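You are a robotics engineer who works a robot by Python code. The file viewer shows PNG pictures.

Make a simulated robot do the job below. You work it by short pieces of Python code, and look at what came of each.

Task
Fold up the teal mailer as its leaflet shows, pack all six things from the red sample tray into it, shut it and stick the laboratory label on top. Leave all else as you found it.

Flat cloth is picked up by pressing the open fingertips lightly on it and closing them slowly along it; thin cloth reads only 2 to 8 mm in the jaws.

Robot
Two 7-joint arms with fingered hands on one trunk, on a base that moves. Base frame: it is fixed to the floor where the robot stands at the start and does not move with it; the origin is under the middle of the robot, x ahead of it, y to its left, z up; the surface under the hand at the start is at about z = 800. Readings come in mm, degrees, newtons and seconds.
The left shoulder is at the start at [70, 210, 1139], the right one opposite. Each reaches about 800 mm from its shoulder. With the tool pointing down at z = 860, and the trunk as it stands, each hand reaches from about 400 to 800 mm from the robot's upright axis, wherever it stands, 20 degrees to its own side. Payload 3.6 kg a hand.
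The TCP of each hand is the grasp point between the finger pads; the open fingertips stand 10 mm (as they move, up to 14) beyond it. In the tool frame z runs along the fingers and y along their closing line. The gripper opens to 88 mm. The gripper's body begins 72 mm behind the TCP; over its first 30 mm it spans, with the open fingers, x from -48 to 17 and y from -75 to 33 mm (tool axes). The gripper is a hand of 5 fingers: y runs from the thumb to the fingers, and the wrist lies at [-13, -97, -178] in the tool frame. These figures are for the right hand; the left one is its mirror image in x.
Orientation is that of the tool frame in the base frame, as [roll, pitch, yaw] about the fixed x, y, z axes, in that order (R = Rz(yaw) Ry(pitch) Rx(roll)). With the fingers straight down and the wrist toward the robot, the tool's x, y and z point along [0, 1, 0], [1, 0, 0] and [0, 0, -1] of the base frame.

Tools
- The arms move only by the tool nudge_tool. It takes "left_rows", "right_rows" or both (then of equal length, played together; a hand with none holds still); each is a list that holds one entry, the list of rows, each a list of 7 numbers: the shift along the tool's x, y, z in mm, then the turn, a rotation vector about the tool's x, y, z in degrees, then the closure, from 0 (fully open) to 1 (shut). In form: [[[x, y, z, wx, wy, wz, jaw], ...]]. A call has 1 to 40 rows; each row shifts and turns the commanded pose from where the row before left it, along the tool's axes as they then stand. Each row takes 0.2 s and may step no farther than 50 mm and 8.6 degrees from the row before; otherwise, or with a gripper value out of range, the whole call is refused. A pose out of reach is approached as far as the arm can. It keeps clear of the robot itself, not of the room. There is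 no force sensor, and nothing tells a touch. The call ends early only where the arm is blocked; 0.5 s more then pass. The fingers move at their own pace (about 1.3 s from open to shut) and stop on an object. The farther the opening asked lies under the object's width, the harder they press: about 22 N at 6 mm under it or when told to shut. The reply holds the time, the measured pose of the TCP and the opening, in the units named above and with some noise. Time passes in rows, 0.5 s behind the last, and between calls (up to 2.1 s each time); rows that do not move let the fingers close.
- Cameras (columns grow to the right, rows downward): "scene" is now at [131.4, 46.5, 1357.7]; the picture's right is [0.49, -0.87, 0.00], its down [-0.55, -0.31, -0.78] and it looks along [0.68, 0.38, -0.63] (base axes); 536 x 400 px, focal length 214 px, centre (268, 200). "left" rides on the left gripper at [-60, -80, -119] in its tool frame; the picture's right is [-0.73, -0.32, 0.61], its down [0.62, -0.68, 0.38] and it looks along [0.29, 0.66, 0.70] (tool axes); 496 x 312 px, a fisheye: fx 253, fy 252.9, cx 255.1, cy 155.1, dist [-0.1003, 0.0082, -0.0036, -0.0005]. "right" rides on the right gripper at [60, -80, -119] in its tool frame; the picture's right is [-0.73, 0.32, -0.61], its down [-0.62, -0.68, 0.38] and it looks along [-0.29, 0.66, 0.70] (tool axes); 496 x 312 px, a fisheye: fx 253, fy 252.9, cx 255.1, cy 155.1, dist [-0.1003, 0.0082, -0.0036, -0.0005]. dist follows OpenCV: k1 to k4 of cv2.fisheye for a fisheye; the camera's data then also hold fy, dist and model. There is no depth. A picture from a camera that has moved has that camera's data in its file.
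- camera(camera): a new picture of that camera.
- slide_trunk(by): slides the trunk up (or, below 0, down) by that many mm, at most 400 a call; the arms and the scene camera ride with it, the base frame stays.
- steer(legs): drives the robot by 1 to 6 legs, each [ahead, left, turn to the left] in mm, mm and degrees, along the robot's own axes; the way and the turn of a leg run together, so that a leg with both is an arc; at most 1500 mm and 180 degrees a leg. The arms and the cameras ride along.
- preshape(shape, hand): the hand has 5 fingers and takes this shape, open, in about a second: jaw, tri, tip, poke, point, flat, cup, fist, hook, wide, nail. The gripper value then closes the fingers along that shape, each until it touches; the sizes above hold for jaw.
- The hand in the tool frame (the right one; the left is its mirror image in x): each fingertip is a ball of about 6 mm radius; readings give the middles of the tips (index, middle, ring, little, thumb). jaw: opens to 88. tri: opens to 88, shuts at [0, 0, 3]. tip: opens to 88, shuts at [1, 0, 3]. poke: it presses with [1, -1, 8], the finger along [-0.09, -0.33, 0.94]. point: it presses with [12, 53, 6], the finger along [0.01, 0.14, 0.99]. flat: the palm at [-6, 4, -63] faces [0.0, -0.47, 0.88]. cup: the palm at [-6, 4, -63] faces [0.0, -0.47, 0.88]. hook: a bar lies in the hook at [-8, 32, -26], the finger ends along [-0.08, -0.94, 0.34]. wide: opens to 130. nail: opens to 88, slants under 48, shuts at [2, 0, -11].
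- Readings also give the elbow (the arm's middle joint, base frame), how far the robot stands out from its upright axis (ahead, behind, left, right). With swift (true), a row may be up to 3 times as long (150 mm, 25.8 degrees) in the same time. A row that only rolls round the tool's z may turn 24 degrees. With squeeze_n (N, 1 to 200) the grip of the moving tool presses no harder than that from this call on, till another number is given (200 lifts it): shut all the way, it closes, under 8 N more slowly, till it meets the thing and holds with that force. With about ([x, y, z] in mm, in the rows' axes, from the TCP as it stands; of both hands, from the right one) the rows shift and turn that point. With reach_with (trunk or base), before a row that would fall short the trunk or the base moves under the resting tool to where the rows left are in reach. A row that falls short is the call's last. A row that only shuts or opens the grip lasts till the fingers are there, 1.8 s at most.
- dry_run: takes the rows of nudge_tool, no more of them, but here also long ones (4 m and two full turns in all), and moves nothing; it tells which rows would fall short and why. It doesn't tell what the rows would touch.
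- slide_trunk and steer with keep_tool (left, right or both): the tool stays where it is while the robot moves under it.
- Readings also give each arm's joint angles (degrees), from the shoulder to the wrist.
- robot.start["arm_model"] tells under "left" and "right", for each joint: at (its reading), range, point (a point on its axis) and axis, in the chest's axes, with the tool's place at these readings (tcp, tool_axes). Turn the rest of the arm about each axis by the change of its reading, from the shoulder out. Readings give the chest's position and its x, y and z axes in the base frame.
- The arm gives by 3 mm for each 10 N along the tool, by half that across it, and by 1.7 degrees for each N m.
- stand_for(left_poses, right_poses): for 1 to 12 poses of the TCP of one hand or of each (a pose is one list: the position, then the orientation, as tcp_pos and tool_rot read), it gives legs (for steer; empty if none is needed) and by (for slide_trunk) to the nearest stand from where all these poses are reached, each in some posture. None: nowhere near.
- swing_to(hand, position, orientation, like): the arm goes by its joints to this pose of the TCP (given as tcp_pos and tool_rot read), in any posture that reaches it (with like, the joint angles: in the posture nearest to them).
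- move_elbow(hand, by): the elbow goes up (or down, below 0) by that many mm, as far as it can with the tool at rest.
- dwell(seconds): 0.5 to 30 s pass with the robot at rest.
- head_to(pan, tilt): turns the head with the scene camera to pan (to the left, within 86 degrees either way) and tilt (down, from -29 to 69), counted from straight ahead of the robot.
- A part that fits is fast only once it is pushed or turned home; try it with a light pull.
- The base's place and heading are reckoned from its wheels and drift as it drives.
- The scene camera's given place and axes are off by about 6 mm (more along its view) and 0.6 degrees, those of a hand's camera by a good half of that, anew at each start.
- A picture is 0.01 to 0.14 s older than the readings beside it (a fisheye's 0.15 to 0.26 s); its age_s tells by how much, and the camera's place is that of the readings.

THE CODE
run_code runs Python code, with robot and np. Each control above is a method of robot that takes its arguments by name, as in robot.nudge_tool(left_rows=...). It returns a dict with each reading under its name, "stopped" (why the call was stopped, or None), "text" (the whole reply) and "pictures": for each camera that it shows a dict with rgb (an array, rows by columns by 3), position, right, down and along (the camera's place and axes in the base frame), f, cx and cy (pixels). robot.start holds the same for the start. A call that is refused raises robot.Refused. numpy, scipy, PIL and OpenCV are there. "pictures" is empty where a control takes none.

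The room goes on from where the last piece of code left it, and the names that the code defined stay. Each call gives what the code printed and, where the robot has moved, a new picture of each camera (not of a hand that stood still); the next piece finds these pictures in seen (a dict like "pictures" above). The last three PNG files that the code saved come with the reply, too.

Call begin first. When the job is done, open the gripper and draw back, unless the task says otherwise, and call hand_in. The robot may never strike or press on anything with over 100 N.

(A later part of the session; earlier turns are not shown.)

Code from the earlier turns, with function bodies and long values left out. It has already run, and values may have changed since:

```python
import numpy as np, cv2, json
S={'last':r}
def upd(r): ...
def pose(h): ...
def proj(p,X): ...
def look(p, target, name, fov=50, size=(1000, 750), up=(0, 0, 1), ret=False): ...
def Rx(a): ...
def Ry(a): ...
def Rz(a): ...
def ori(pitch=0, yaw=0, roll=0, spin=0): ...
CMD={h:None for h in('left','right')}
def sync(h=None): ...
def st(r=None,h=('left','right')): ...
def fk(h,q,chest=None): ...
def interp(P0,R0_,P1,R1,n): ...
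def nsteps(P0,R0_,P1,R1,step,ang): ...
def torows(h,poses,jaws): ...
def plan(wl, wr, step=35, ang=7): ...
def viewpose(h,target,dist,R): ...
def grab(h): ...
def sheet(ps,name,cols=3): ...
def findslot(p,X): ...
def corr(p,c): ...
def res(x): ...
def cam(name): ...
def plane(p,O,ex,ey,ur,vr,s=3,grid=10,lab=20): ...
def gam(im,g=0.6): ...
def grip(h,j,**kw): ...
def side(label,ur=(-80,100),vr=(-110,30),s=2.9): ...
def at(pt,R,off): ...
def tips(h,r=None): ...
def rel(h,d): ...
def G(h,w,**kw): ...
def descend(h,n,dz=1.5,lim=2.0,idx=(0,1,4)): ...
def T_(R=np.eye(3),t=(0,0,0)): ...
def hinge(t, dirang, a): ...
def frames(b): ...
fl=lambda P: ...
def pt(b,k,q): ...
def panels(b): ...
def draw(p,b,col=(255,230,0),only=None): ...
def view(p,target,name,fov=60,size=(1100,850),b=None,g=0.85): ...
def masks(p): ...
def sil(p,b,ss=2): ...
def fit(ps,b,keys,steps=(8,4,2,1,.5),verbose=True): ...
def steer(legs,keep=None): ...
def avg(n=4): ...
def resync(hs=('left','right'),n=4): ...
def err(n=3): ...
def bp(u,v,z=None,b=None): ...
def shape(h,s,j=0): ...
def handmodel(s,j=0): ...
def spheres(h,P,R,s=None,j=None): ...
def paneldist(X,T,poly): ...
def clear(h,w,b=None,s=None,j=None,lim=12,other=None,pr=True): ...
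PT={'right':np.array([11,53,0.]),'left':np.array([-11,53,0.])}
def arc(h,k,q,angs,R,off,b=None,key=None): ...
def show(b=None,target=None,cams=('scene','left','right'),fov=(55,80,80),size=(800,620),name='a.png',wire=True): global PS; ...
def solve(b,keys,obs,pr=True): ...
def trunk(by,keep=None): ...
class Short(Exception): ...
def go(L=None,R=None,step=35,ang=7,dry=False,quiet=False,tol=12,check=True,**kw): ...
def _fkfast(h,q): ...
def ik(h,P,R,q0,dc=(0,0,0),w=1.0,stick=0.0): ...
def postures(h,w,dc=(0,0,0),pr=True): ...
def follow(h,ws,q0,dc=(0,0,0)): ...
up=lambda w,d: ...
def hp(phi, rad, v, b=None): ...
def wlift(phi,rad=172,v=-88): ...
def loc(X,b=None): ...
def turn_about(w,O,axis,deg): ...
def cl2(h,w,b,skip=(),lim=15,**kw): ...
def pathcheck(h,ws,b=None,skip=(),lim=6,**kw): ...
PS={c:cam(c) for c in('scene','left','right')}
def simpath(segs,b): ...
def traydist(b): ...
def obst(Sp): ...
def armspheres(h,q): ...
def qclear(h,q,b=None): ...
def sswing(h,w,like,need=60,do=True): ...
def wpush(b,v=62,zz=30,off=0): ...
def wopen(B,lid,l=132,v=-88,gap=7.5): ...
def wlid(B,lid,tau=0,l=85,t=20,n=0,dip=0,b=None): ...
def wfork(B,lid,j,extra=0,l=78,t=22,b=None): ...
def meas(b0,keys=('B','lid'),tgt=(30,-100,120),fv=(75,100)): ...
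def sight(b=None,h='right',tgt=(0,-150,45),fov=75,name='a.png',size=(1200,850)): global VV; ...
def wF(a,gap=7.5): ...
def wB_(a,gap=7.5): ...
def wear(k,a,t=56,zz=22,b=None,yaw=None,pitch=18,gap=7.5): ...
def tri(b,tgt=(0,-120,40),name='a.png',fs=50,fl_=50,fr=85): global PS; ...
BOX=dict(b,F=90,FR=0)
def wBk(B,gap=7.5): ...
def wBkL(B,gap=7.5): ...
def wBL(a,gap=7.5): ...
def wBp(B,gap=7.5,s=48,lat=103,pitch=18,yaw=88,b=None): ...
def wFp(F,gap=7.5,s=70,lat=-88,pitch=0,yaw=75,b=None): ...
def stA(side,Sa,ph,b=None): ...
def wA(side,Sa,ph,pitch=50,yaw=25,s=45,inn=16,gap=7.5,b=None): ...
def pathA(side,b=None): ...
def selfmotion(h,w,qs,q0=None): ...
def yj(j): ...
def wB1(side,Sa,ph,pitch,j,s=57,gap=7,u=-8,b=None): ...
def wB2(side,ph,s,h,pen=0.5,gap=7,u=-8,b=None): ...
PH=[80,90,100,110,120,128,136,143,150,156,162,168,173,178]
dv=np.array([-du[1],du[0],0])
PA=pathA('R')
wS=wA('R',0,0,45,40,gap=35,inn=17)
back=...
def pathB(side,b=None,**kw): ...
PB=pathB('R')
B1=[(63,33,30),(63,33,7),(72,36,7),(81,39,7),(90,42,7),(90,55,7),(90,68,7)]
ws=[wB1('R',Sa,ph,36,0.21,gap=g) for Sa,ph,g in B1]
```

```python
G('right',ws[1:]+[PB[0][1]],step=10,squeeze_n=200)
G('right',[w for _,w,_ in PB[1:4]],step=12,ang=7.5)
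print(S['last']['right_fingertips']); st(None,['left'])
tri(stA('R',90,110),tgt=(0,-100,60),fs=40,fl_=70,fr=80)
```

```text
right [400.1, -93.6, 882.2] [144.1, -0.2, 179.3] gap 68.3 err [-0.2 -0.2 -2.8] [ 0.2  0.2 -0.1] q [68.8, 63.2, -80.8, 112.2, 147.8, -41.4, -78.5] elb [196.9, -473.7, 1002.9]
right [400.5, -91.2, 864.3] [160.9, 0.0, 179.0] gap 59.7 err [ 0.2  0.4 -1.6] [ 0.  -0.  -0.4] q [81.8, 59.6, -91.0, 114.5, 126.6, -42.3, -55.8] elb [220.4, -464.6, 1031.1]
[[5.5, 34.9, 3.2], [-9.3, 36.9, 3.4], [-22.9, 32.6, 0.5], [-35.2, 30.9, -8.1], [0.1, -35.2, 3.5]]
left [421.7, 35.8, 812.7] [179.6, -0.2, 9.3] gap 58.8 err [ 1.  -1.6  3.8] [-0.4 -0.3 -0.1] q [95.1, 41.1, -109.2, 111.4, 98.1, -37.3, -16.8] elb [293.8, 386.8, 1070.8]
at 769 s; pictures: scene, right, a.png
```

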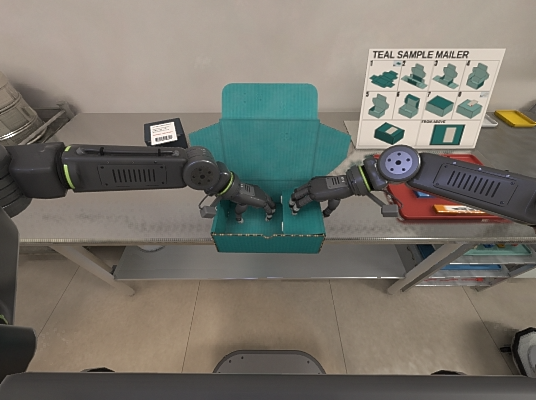

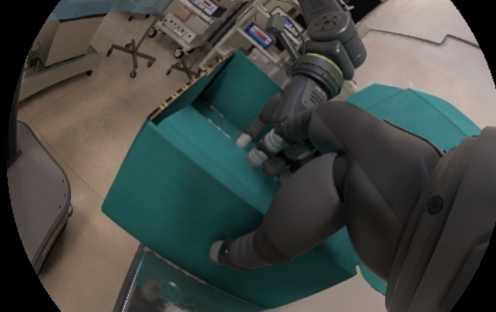

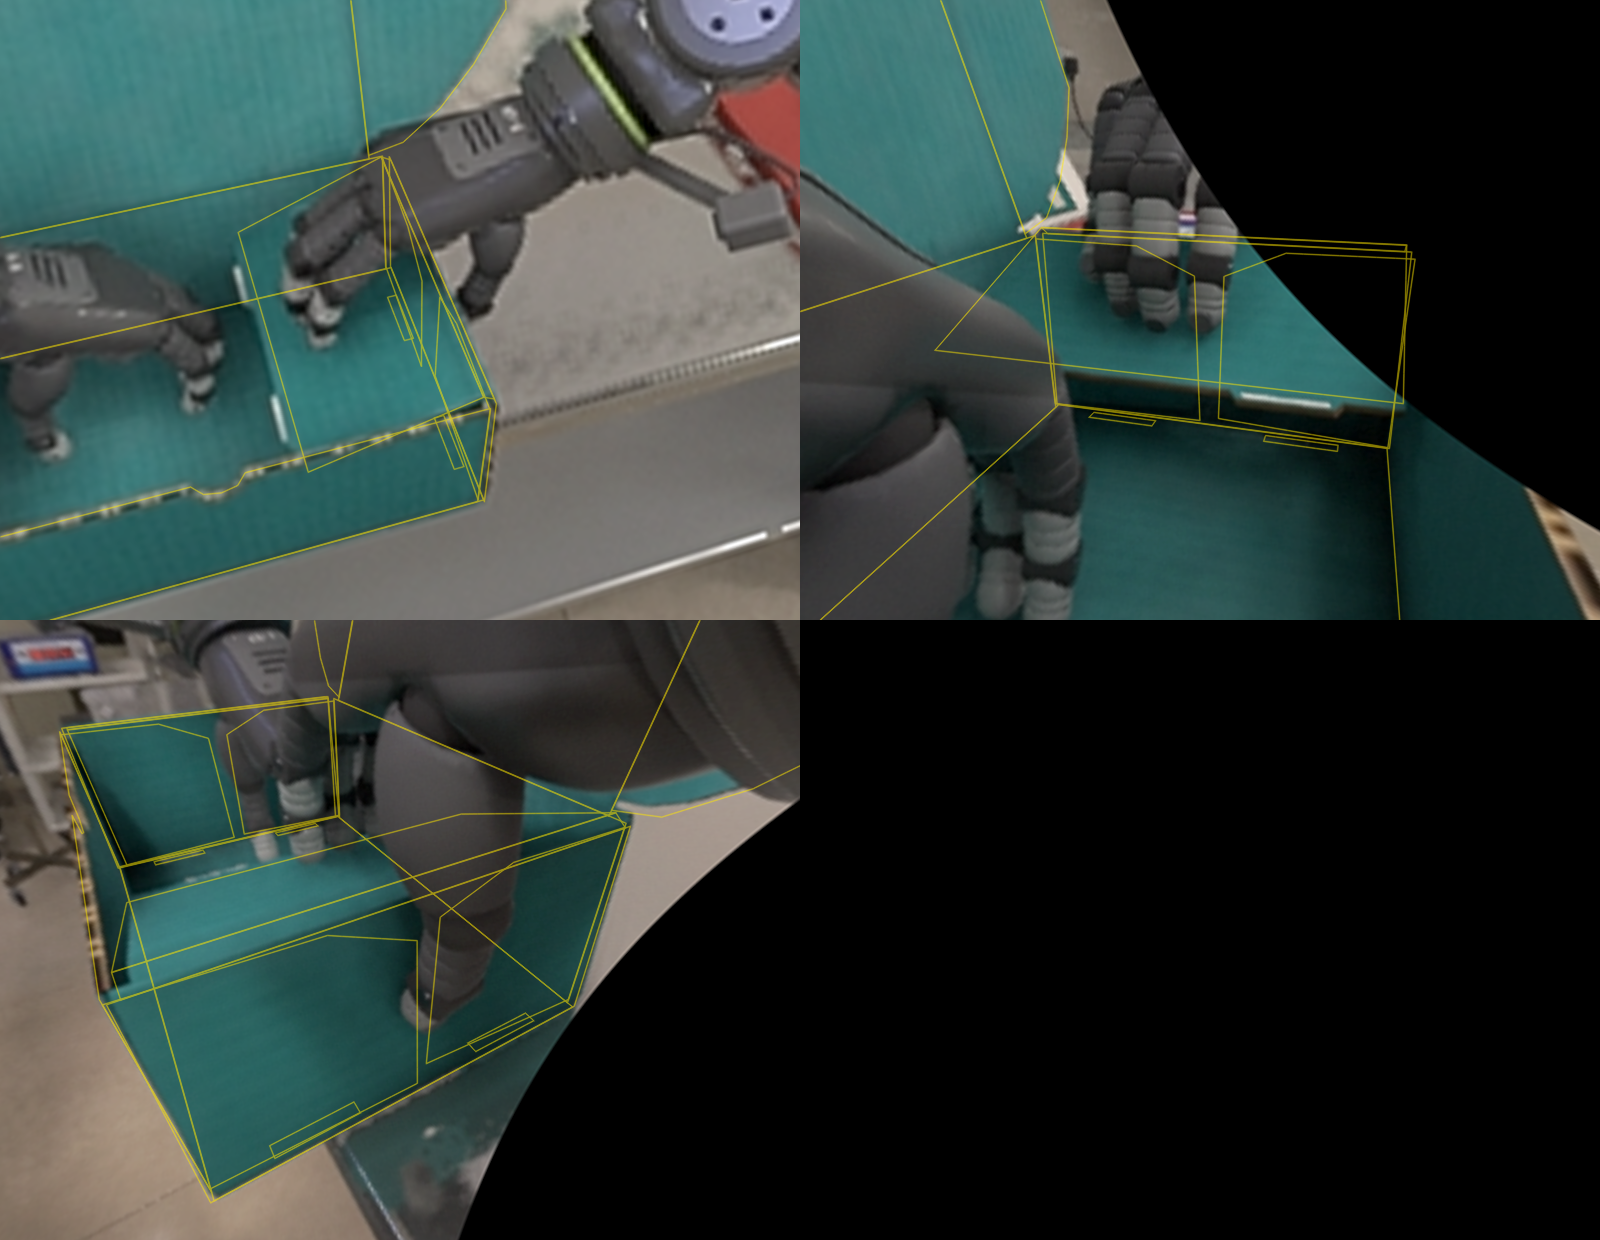

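```python
G('right',[w for _,w,_ in PB[4:11]],step=12,ang=7.5)
G('right',[(w[0]+dv*1.0,w[1],w[2]) for _,w,_ in PB[11:]],step=12,ang=7.5)
Rq=ori(0,90+BOX['th'])
r=G('right',[(CMD['right'][0]+np.array([0,0,1.5])+dv*0.5,Rq,1.0)]); print(r['right_fingertips'])
r=upd(robot.dwell(seconds=1.0)); st(r)
tri(stA('R',90,180),tgt=(0,-105,30),fs=35,fl_=55,fr=80)
view(PS['left'],pt(BOX,'base',(0,-110,5)),'b.png',fov=35,size=(1000,600),g=0.5);
```

```text
right [399.2, -107.3, 838.6] [178.5, -0.1, 179.2] gap 28.4 err [-1.  -0.1 -1.4] [ 0.4  0.1 -0.2] q [88.7, 54.2, -98.8, 114.8, 108.2, -48.8, -38.6] elb [243.3, -444.2, 1059.8]
right [398.7, -112.2, 841.2] [-177.5, -0.1, 179.4] gap 16.7 err [-1.4  1.  -2.4] [ 0.4  0.1 -0. ] q [90.9, 53.2, -99.6, 115.4, 105.8, -52.0, -35.0] elb [248.8, -441.5, 1069.5]
right [398.2, -112.4, 842.0] [-179.8, -0.2, 179.3] gap 15.7 err [-1.9  0.3 -3.1] [-0.2  0.2 -0.1] q [89.6, 54.5, -98.6, 115.4, 107.7, -50.7, -37.4] elb [243.2, -445.3, 1063.6]
[[3.6, 14.1, 3.5], [-8.7, 15.4, 3.0], [-23.6, 14.9, -1.0], [-36.4, 13.1, -10.4], [-0.7, -14.2, 2.1]]
left [422.1, 36.8, 812.5] [179.4, -0.3, 9.2] gap 60.6 err [ 1.4 -0.6  3.6] [-0.5 -0.4 -0.2] q [94.1, 40.9, -109.8, 111.1, 97.1, -36.2, -16.9] elb [292.3, 385.1, 1078.1]
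right [398.6, -112.4, 842.2] [-179.9, -0.1, 179.3] gap 15.2 err [-1.5  0.3 -2.9] [-0.1  0.1 -0.1] q [89.6, 54.6, -98.6, 115.4, 107.7, -50.7, -37.4] elb [243.2, -445.3, 1063.6]
at 775 s; pictures: scene, right, a.png, b.png
```

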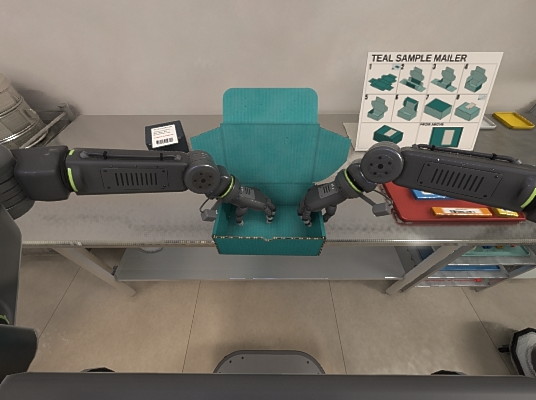

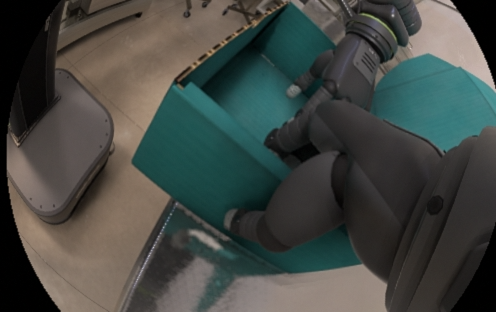

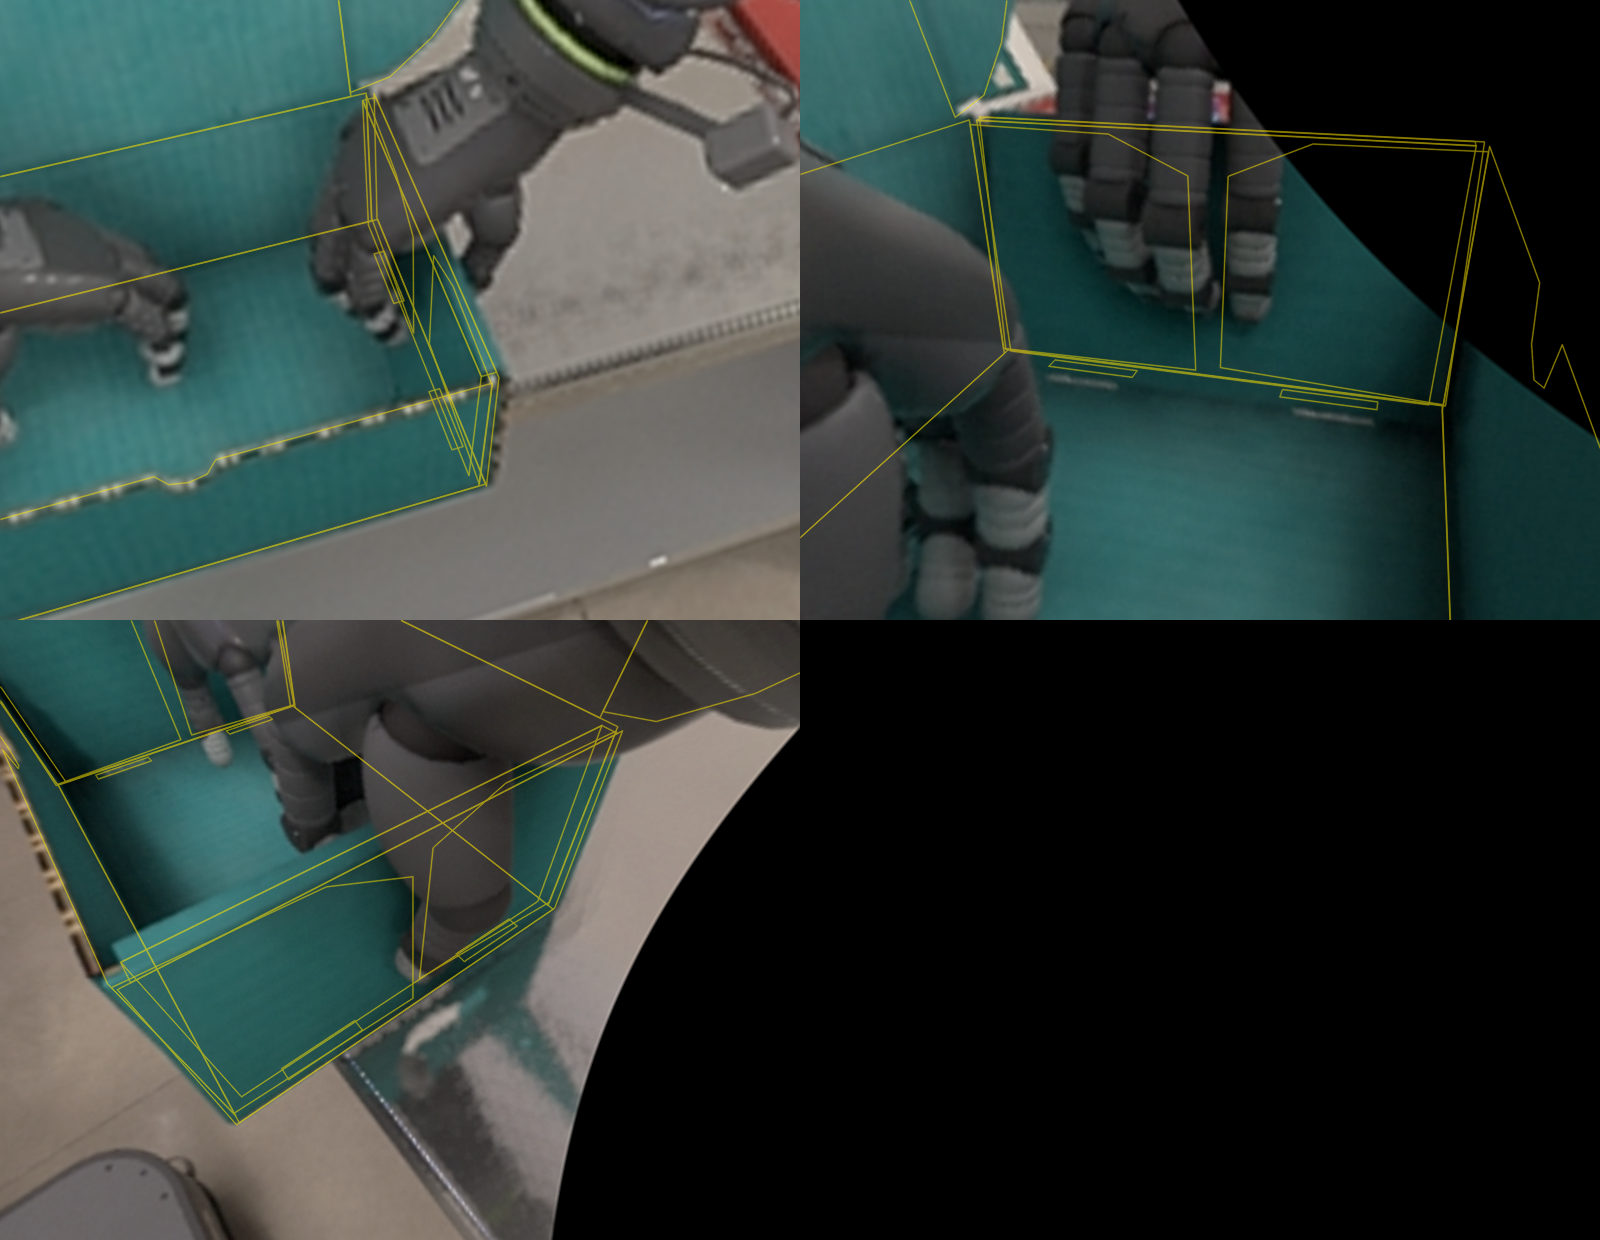

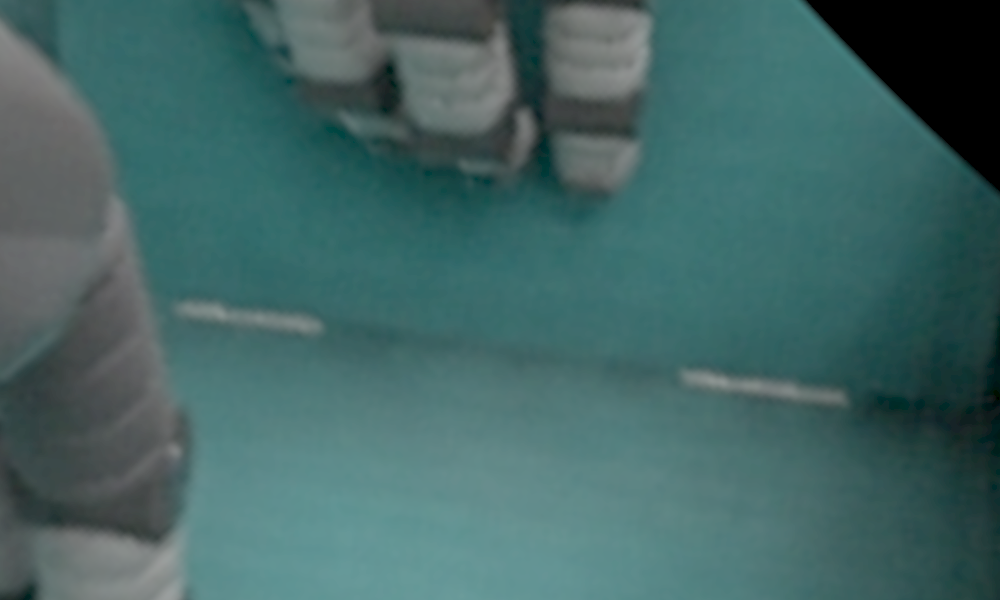

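```python
for d in (np.array([0,0,2.])-dv*1.0,np.array([0,0,1.5])-dv*0.7,np.array([0,0,1.])-dv*0.5):
    r=G('right',[(CMD['right'][0]+d,CMD['right'][1],1.0)])
    r=upd(robot.dwell(seconds=0.7)); print(r['right_gripper_opening'] if 'right_gripper_opening' in r else [ (k,v) for k,v in r.items() if 'open' in k],r['right_fingertips'])
st(r)
tri(stA('R',90,180),tgt=(0,-105,30),fs=35,fl_=55,fr=80)
view(PS['left'],pt(BOX,'base',(0,-110,5)),'b.png',fov=35,size=(1000,600),g=0.5);
```

```text
right [398.4, -112.6, 843.7] [-179.9, -0.2, 179.4] gap 15.1 err [-1.7  1.1 -3.4] [-0.1  0.2  0. ] q [89.7, 54.7, -98.4, 115.5, 107.9, -51.0, -37.6] elb [242.0, -444.7, 1061.1]
[] [[5.0, 9.2, 3.3], [-9.3, 10.1, 1.0], [-23.3, 9.6, -1.4], [-35.5, 9.8, -9.0], [-0.1, -10.9, 2.1]]
right [399.0, -114.3, 845.2] [-179.9, -0.2, 179.4] gap 8.6 err [-1.1  0.1 -3.4] [-0.1  0.2  0. ] q [89.8, 54.9, -98.3, 115.4, 108.1, -51.3, -37.8] elb [243.2, -446.0, 1066.1]
[] [[4.5, 8.5, 3.9], [-9.1, 7.8, 1.1], [-23.7, 8.9, -0.8], [-35.7, 8.0, -9.8], [0.2, -9.1, 1.5]]
right [398.1, -114.5, 846.9] [-179.9, -0.2, 179.5] gap 6.3 err [-2.   0.4 -2.7] [-0.1  0.2  0.1] q [89.9, 54.9, -98.1, 115.3, 108.4, -51.5, -37.9] elb [242.3, -445.4, 1063.7]
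[] [[5.4, 7.4, 2.5], [-9.1, 7.8, 1.1], [-23.5, 8.4, -0.4], [-35.7, 8.0, -9.8], [0.2, -9.1, 1.5]]
left [421.6, 34.6, 813.2] [178.9, -0.5, 9.3] gap 60.3 err [ 0.9 -2.8  4.3] [-1.  -0.7 -0.1] q [94.0, 41.2, -109.7, 111.3, 96.8, -35.7, -16.9] elb [293.3, 389.5, 1077.0]
right [398.1, -114.6, 846.9] [-179.9, -0.2, 179.5] gap 6.3 err [-2.   0.3 -2.7] [-0.1  0.2  0.1] q [89.9, 54.9, -98.1, 115.3, 108.4, -51.5, -37.9] elb [242.3, -445.4, 1063.7]
at 781 s; pictures: scene, right, a.png, b.png
```

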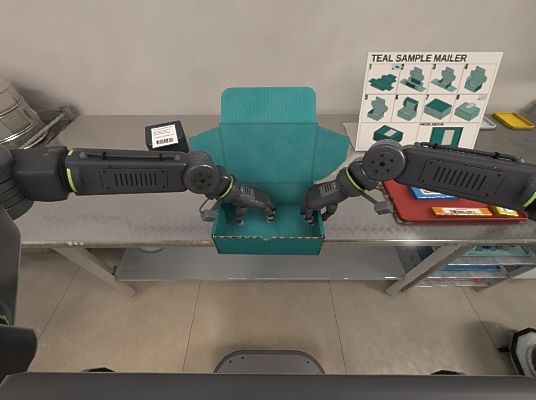

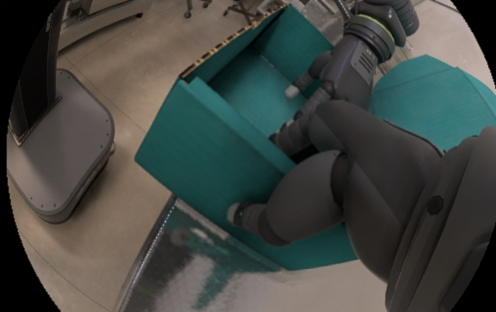

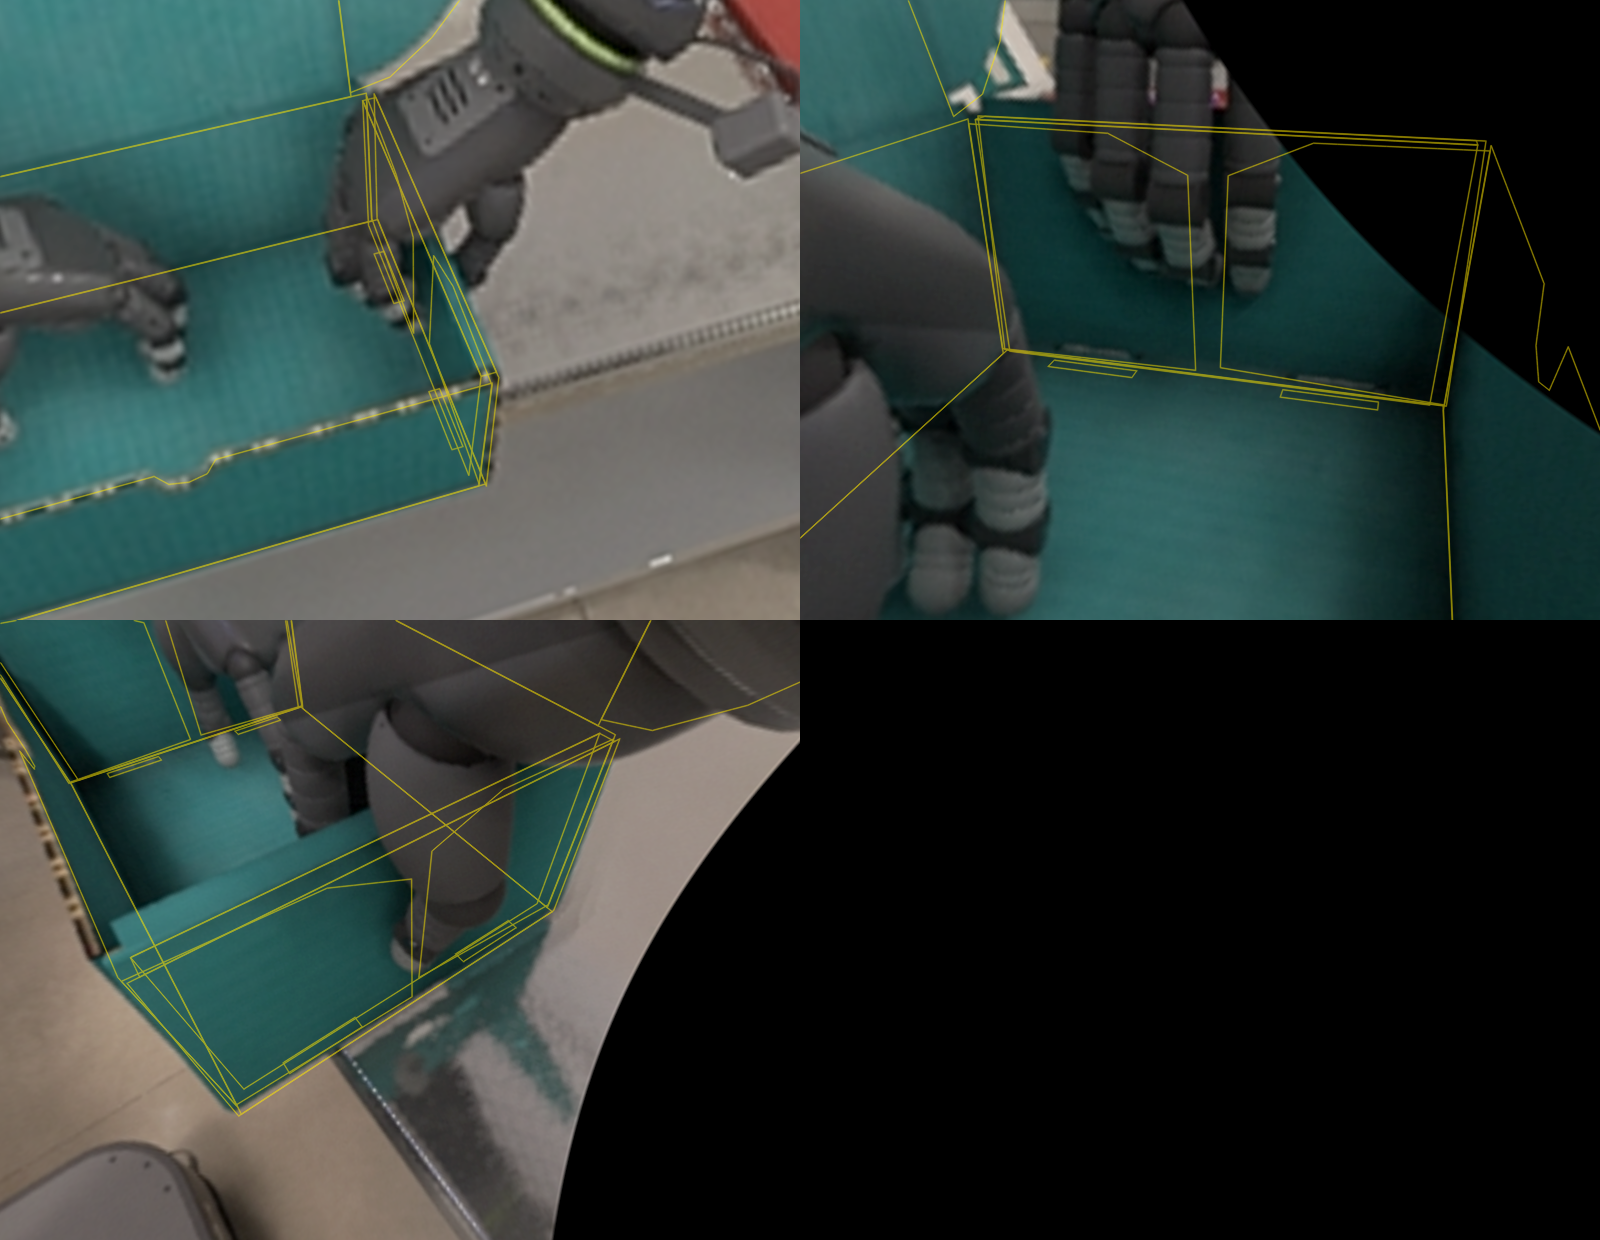

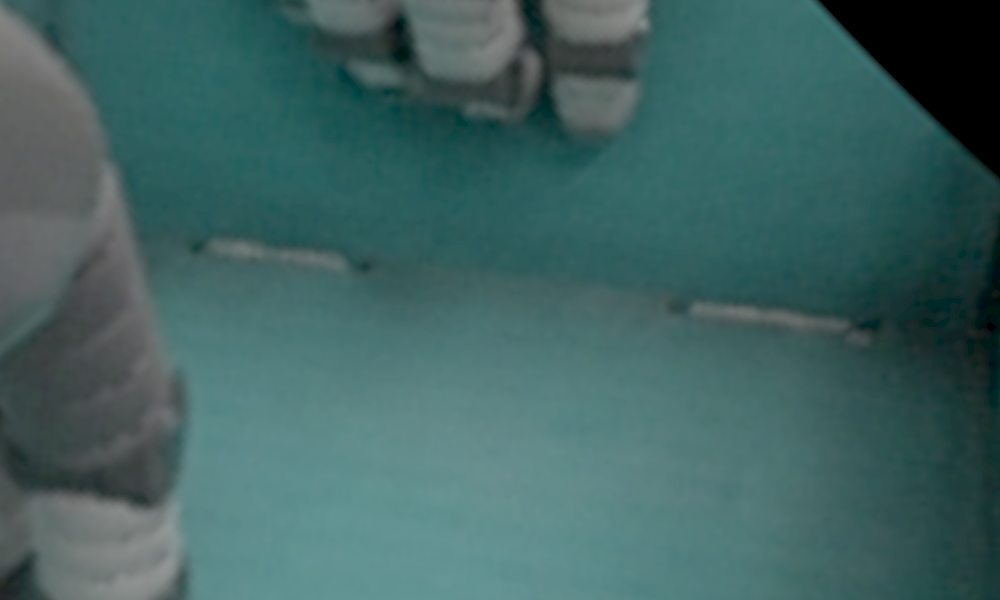

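```python
for d in (np.array([0,0,-3.5])-dv*0.7,np.array([0,0,-3.5])-dv*0.5,[0,0,-3.]):
    r=G('right',[(CMD['right'][0]+np.array(d),CMD['right'][1],1.0)])
r=upd(robot.dwell(seconds=0.7)); st(r,['right'])
pa=cam('left')
G('right',[(CMD['right'][0]+np.array([0,0,2.]),CMD['right'][1],0.70)]); r=upd(robot.dwell(seconds=1.0)); st(r)
tri(stA('R',90,180),tgt=(0,-105,30),fs=35,fl_=55,fr=80)
sheet([view(p,pt(BOX,'base',(0,-110,5)),None,fov=35,size=(1000,500),g=0.5) for p in (pa,PS['left'])],'b.png',1)
```

```text
right [399.3, -114.5, 843.7] [-179.9, -0.2, 179.5] gap 6.2 err [-0.8  1.1 -2.4] [-0.1  0.2  0.1] q [89.5, 54.8, -98.2, 115.1, 108.1, -51.3, -38.2] elb [242.8, -447.7, 1066.1]
right [399.1, -114.9, 841.0] [-179.9, -0.2, 179.5] gap 6.3 err [-1.   1.2 -1.6] [-0.1  0.2  0.1] q [89.1, 55.0, -98.2, 115.1, 107.9, -51.1, -38.4] elb [243.1, -445.5, 1062.2]
right [398.9, -114.7, 840.6] [-180.0, -0.1, 179.5] gap 6.3 err [-1.2  1.4  1. ] [0.  0.1 0.1] q [89.1, 54.9, -98.2, 115.2, 107.8, -50.9, -38.3] elb [241.9, -448.0, 1059.0]
right [399.5, -114.6, 840.5] [-180.0, -0.1, 179.5] gap 6.2 err [-0.6  1.5  0.9] [0.  0.1 0.1] q [89.0, 54.8, -98.2, 115.0, 107.8, -51.0, -38.4] elb [241.7, -446.4, 1058.8]
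right [399.3, -115.5, 841.5] [-179.9, -0.2, 179.3] gap 27.3 err [-0.8  0.6 -0.1] [-0.1  0.2 -0.1] q [89.0, 54.9, -98.2, 115.0, 107.8, -51.0, -38.3] elb [242.3, -448.3, 1064.8]
left [421.5, 36.6, 813.0] [179.5, -0.4, 9.3] gap 60.1 err [ 0.8 -0.8  4.1] [-0.4 -0.5 -0.1] q [94.2, 40.8, -110.0, 111.1, 96.6, -36.2, -16.5] elb [294.5, 387.7, 1077.1]
right [399.3, -115.6, 841.5] [-179.9, -0.2, 179.3] gap 27.6 err [-0.8  0.5 -0.1] [-0.1  0.2 -0.1] q [89.0, 54.9, -98.2, 115.0, 107.8, -51.0, -38.3] elb [242.3, -448.3, 1064.8]
at 786 s; pictures: scene, right, a.png, b.png
```

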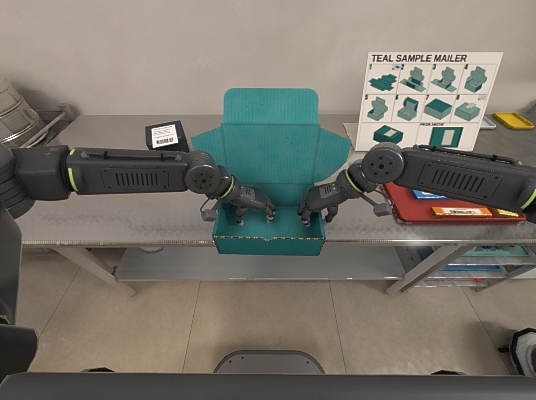

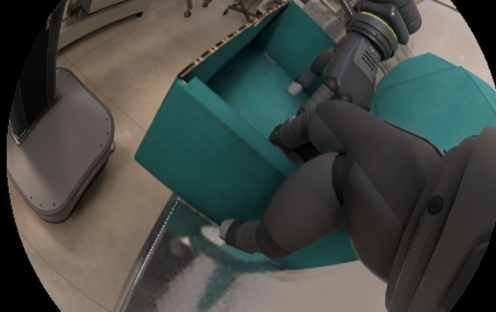

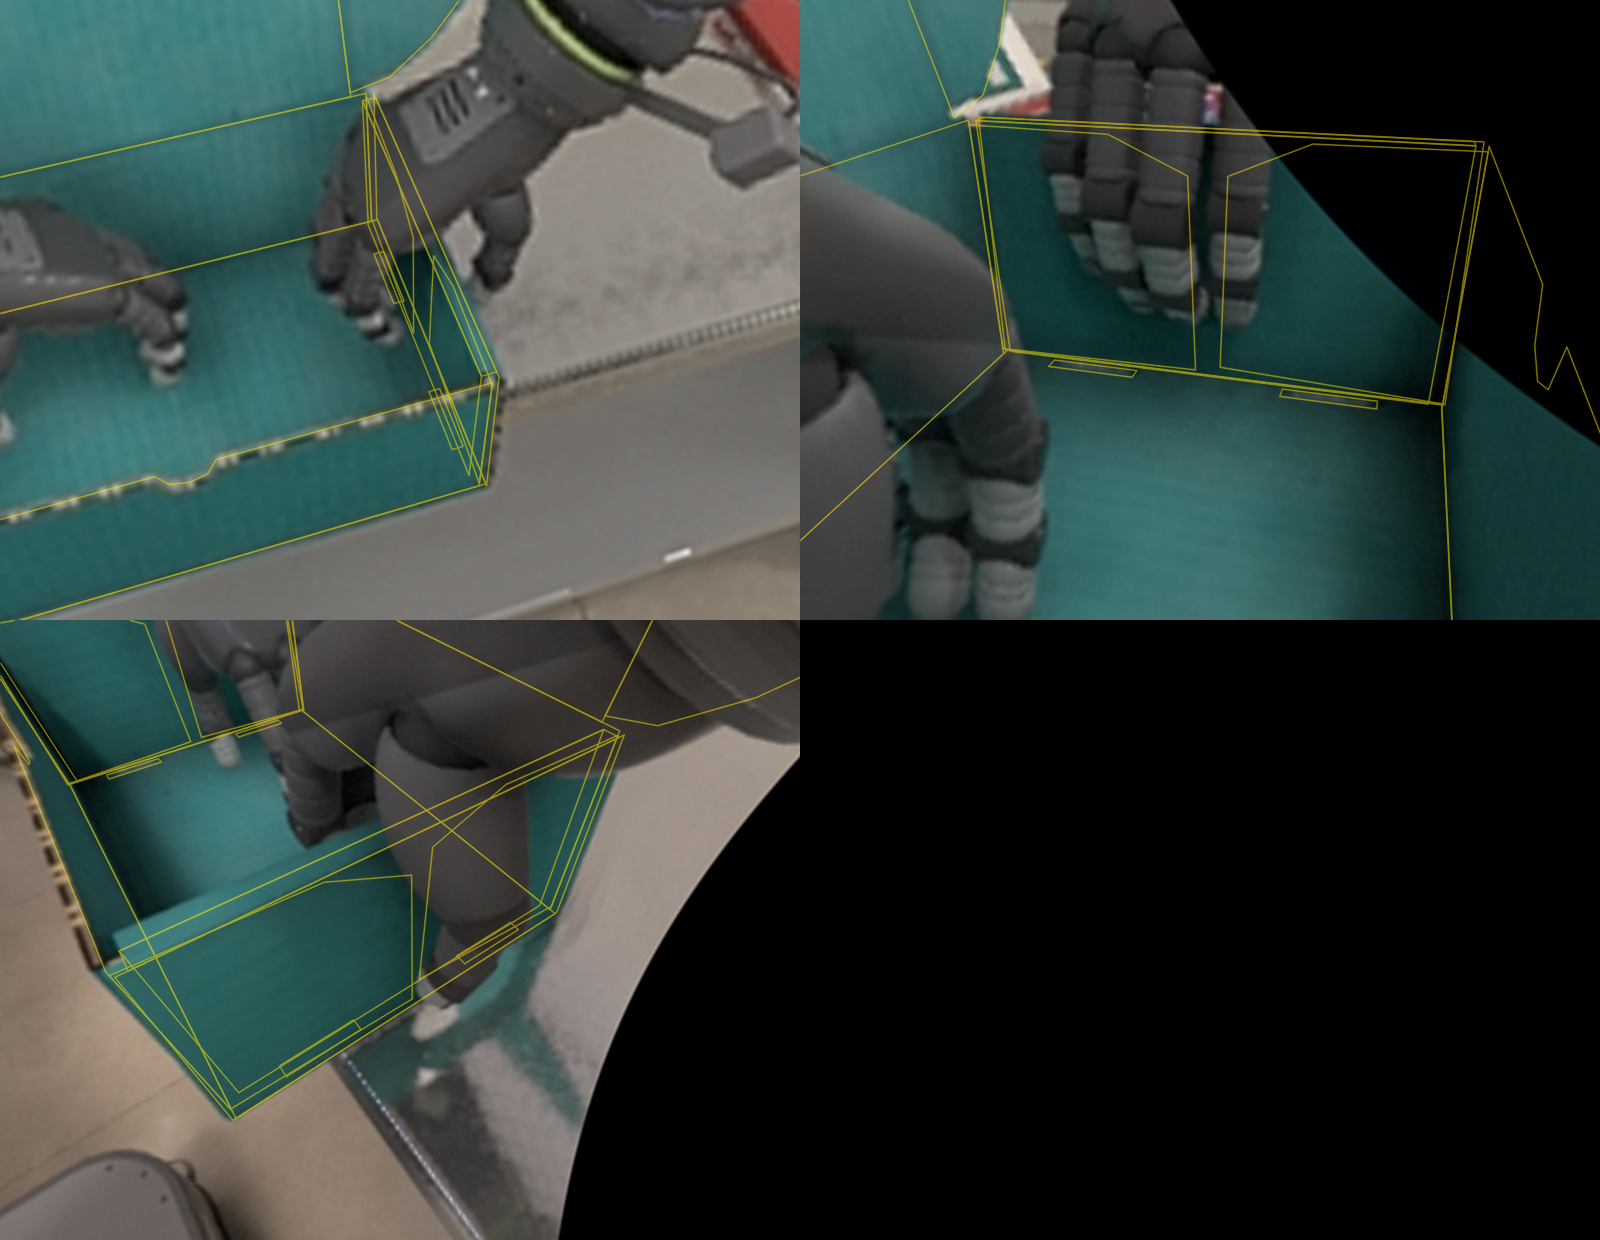

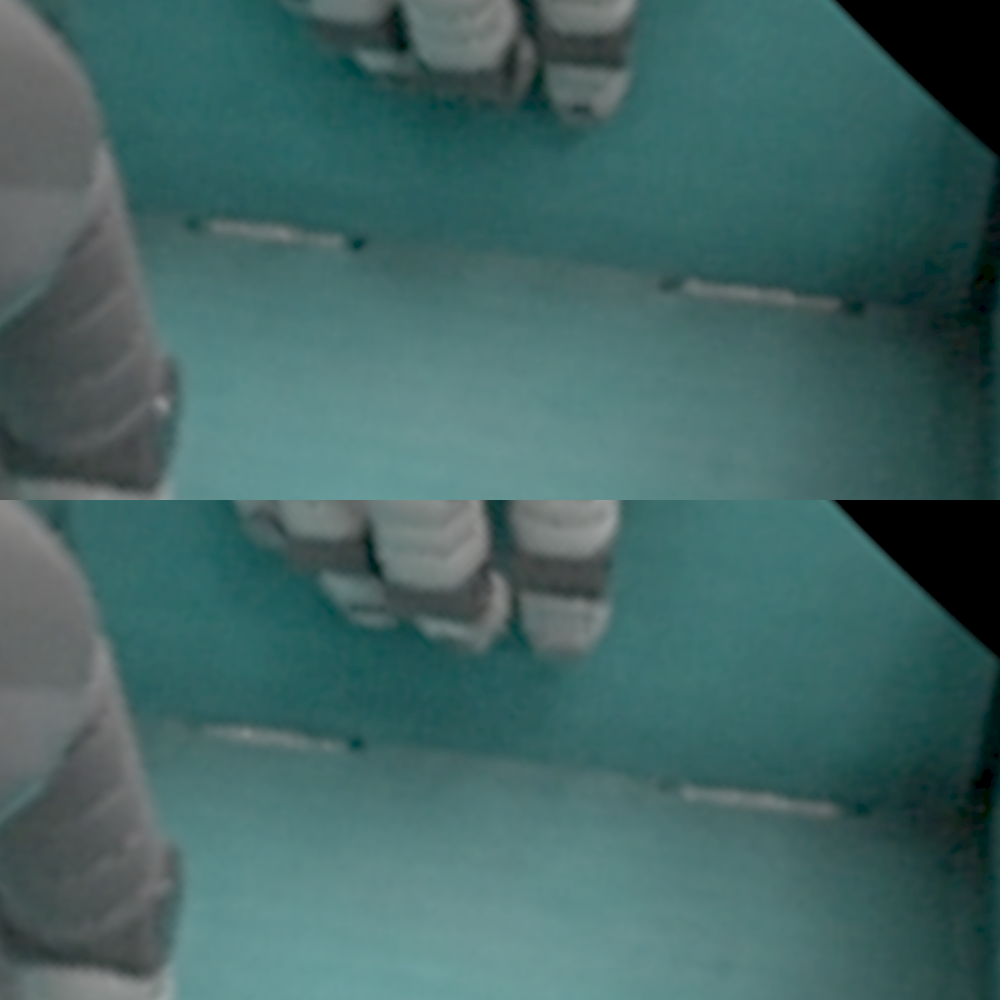

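```python
BOX.update(SR=89,IR=180,FR=90,BR=90,F=87.5)
G('right',[(CMD['right'][0],CMD['right'][1],0.45),(CMD['right'][0]+np.array([0,0,80]),CMD['right'][1],0.4),(CMD['right'][0]+np.array([-5,-110,100]),ori(10,88),0.4)],step=20)
shape('right','point')
b=fit([cam('scene')],dict(BOX),['x','y','th','B','lid','DR','DL'])
for lid in (-15,-5,5): print(lid,cl2('left',CMD['left'],dict(BOX,lid=lid),skip=('base',),lim=25))
def wD(k,a,t=58,l=72,lid=None,pitch=18,yaw=None,roll=0,gap=7.5,b=None):
    b=dict(b or BOX); b[k]=a
    if lid is not None: b['lid']=lid
    h='right' if k=='DR' else 'left'; sg=1 if h=='right' else -1
    if yaw is None: yaw=np.interp(a,[0,60,120],[88,86,78])
    return at(pt(b,k,(t,sg*l,-gap)),ori(pitch,sg*yaw+b['th'],sg*roll),PT[h]),b
q0=np.array(S['last']['right_joint angles'])
for roll in (0,15,-15):
    w,bb=wD('DR',3,roll=roll,gap=8); print(roll,cl2('right',w,bb,lim=12)); follow('right',[w],q0)
tri(b,tgt=(40,0,80),fs=60,fl_=80,fr=90)
```

```text
right [392.8, -226.3, 941.4] [169.9, -0.3, 178.0] gap 51.0 err [-2.3 -0.2 -0.2] [ 0.1  0.3 -0. ] q [88.9, 74.9, -84.2, 111.4, 130.3, -66.5, -58.4] elb [149.5, -499.3, 1076.0]
right point [[12.9, 53.4, -0.1], [-8.1, -5.8, -48.6], [-20.5, -8.0, -52.9], [-30.6, -8.8, -55.7], [14.6, 25.5, -22.5]] None
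{'x': 408.8, 'y': -0.5, 'th': -1.3, 'B': 88, 'lid': -15.5, 'DR': 3.2, 'DL': 0.0} cost 2211
-15 [(-0.6, 'table', 'f0'), (12.5, 'IL', 'wrist'), (12.5, 'ML', 'wrist'), (15.7, 'SL', 'wrist'), (16.6, 'B', 'f3')]
-5 [(-0.6, 'table', 'f0'), (12.5, 'IL', 'wrist'), (12.5, 'ML', 'wrist'), (15.7, 'SL', 'wrist'), (16.1, 'DL', 'wrist2')]
5 [(-1.5, 'DL', 'wrist2'), (-0.6, 'table', 'f0'), (7.9, 'lid', 'wrist2'), (12.5, 'IL', 'wrist'), (12.5, 'ML', 'wrist')]
0 [(-6.1, 'DR', 'f0'), (9.3, 'DR', 'th')]
  e 0.0 m 9 [ 85.  54. -82.  76. 137. -72. -73.] elb [ 246. -447. 1060.] wr [ 527. -366. 1075.]
15 [(0.4, 'DR', 'f0'), (9.7, 'DR', 'th')]
  e 0.1 m 0 [ 91.  47. -94.  64. 148. -81. -69.] elb [ 271. -423. 1077.] wr [ 558. -368. 1064.]
-15 [(-7.1, 'DR', 'f0'), (9.5, 'DR', 'th')]
  e 0.0 m 17 [ 76.  59. -70.  86. 129. -64. -78.] elb [ 221. -464. 1041.] wr [ 494. -365. 1077.]
at 792 s; pictures: scene, right, a.png
```

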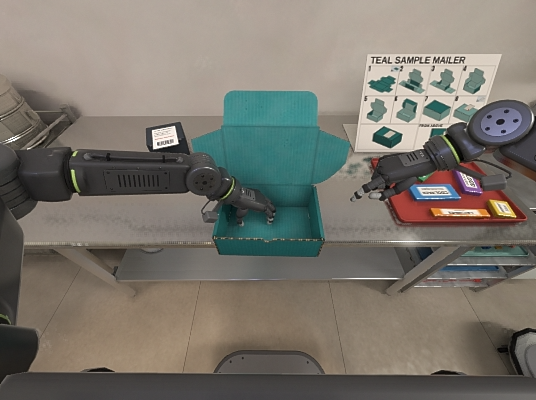

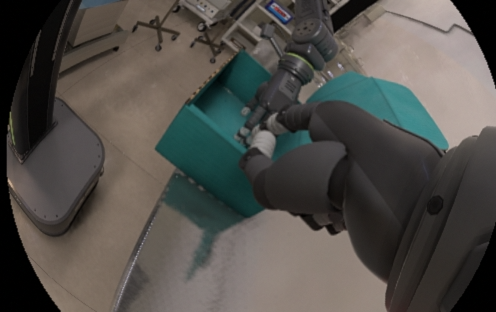

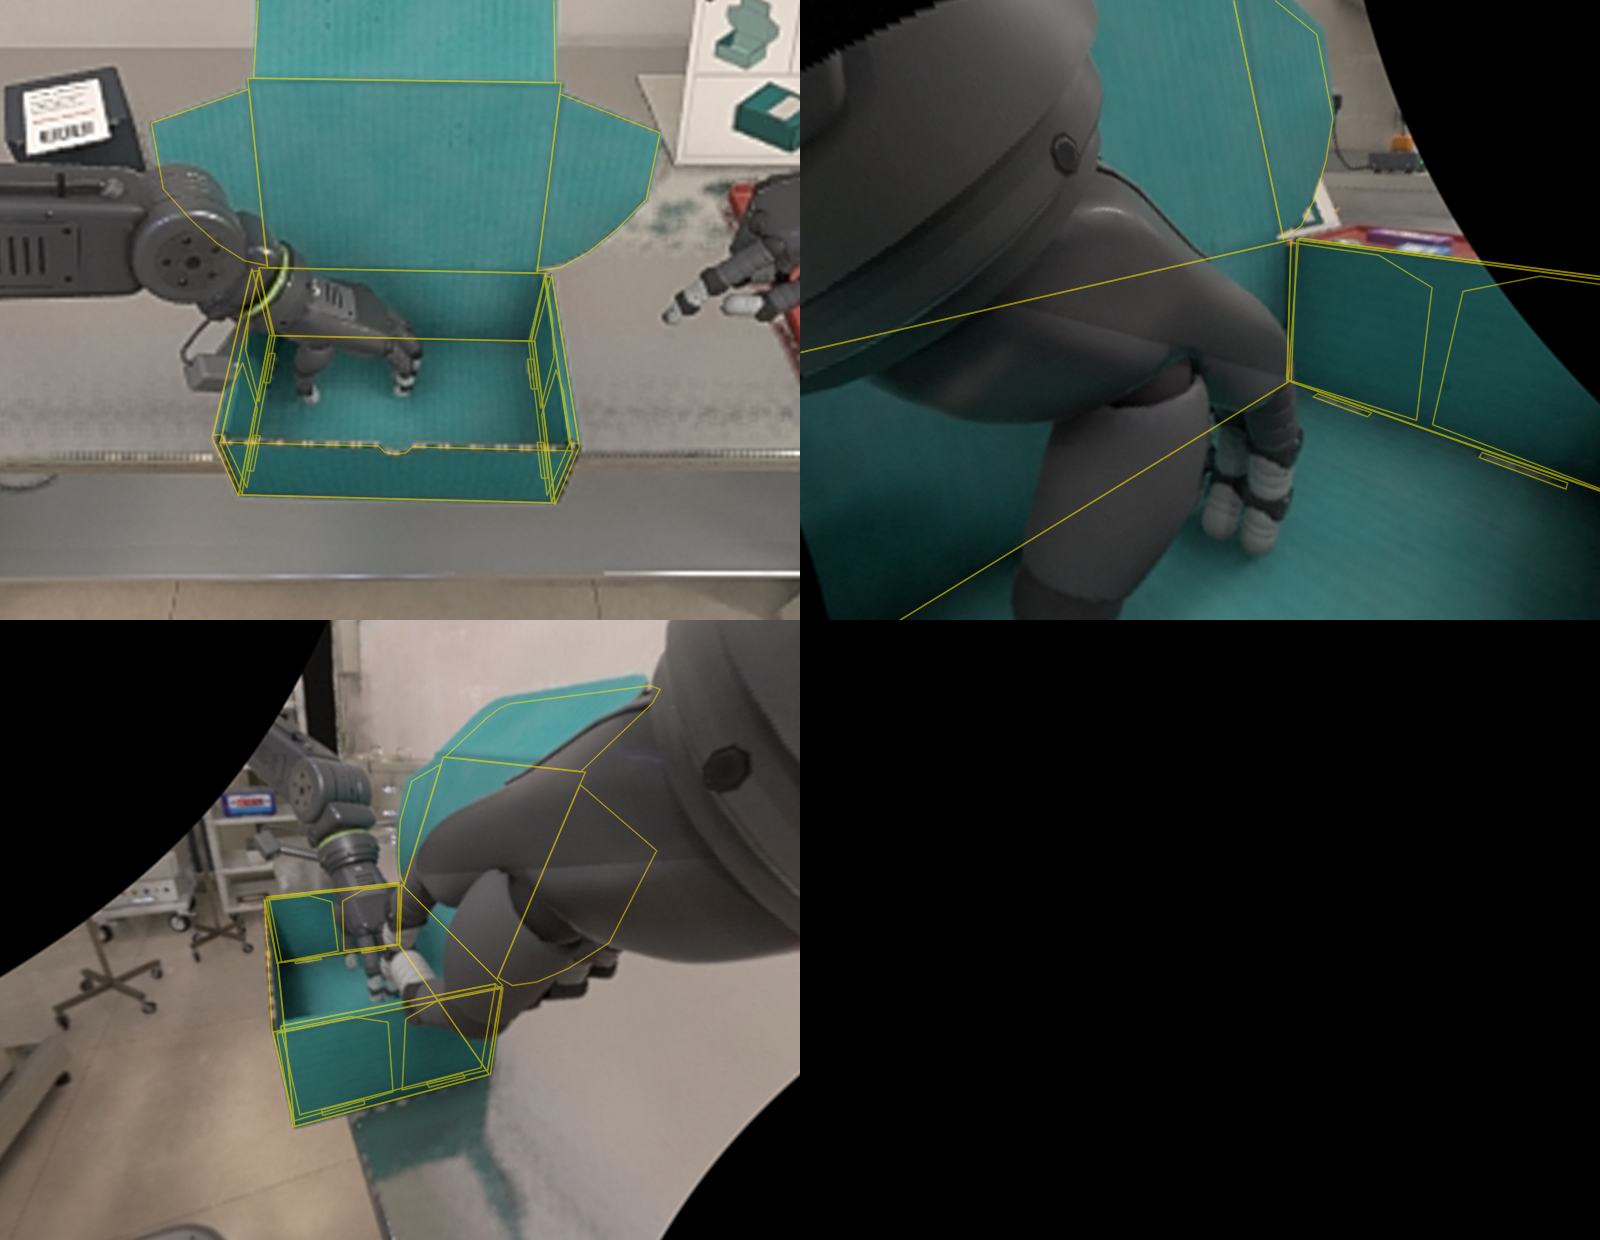

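```python
BOX.update(x=409,y=-0.5,th=-1.1,lid=-15.5,DR=3.2)
du=np.array([np.cos(np.radians(BOX['th'])),np.sin(np.radians(BOX['th'])),0]); dv=np.array([-du[1],du[0],0])
def wDs(k,a,gap=7.5,lid=None):
    return wD(k,a,t=np.interp(a,[0,60,120],[60,60,54]),l=72,lid=np.interp(a,[0,25,60,90,125],[-15,-6,-9,-15,-19]) if lid is None else lid,yaw=np.interp(a,[0,60,120],[84,85,78]),roll=np.interp(a,[0,50],[6,0]),gap=gap)
w0=wDs('DR',3,gap=27)[0]
ws0=[rel('right',-dv*45),up(w0,-dv*50),w0]
pathcheck('right',ws0,lim=12)
angs=list(range(5,121,10))+[122]; WD=[wDs('DR',a) for a in angs]
for a,(w,bb) in list(zip(angs,WD))[::2]: print(a,w[0].round(),cl2('right',w,bb,lim=12))
go(R=ws0+[w for w,_ in WD],dry=True)
G('right',ws0,step=25)
tri(BOX,tgt=(80,-130,150),fs=45,fl_=70,fr=80)
```

```text
right path 17 steps; worst []
5 [ 509. -222.  936.] [(-3.4, 'DR', 'f0'), (11.3, 'DR', 'th')]
25 [ 481. -219.  941.] [(0.2, 'DR', 'f0')]
45 [ 466. -209.  945.] [(0.2, 'DR', 'f0')]
65 [ 456. -193.  949.] [(0.2, 'DR', 'f0')]
85 [ 454. -173.  953.] [(0.2, 'DR', 'f0')]
105 [ 458. -154.  954.] [(0.2, 'DR', 'f0')]
122 [ 465. -139.  953.] [(0.2, 'DR', 'f0')]
21 rows: ['every row is in reach']
right [529.3, -223.4, 925.6] [162.1, -5.9, 173.0] gap 80.5 err [-1.6 -0.1 -4.2] [-0.1  0.3  0.1] q [87.4, 52.6, -86.2, 71.8, 140.8, -72.8, -69.0] elb [254.7, -439.9, 1060.8]
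at 794 s; pictures: scene, right, a.png
```

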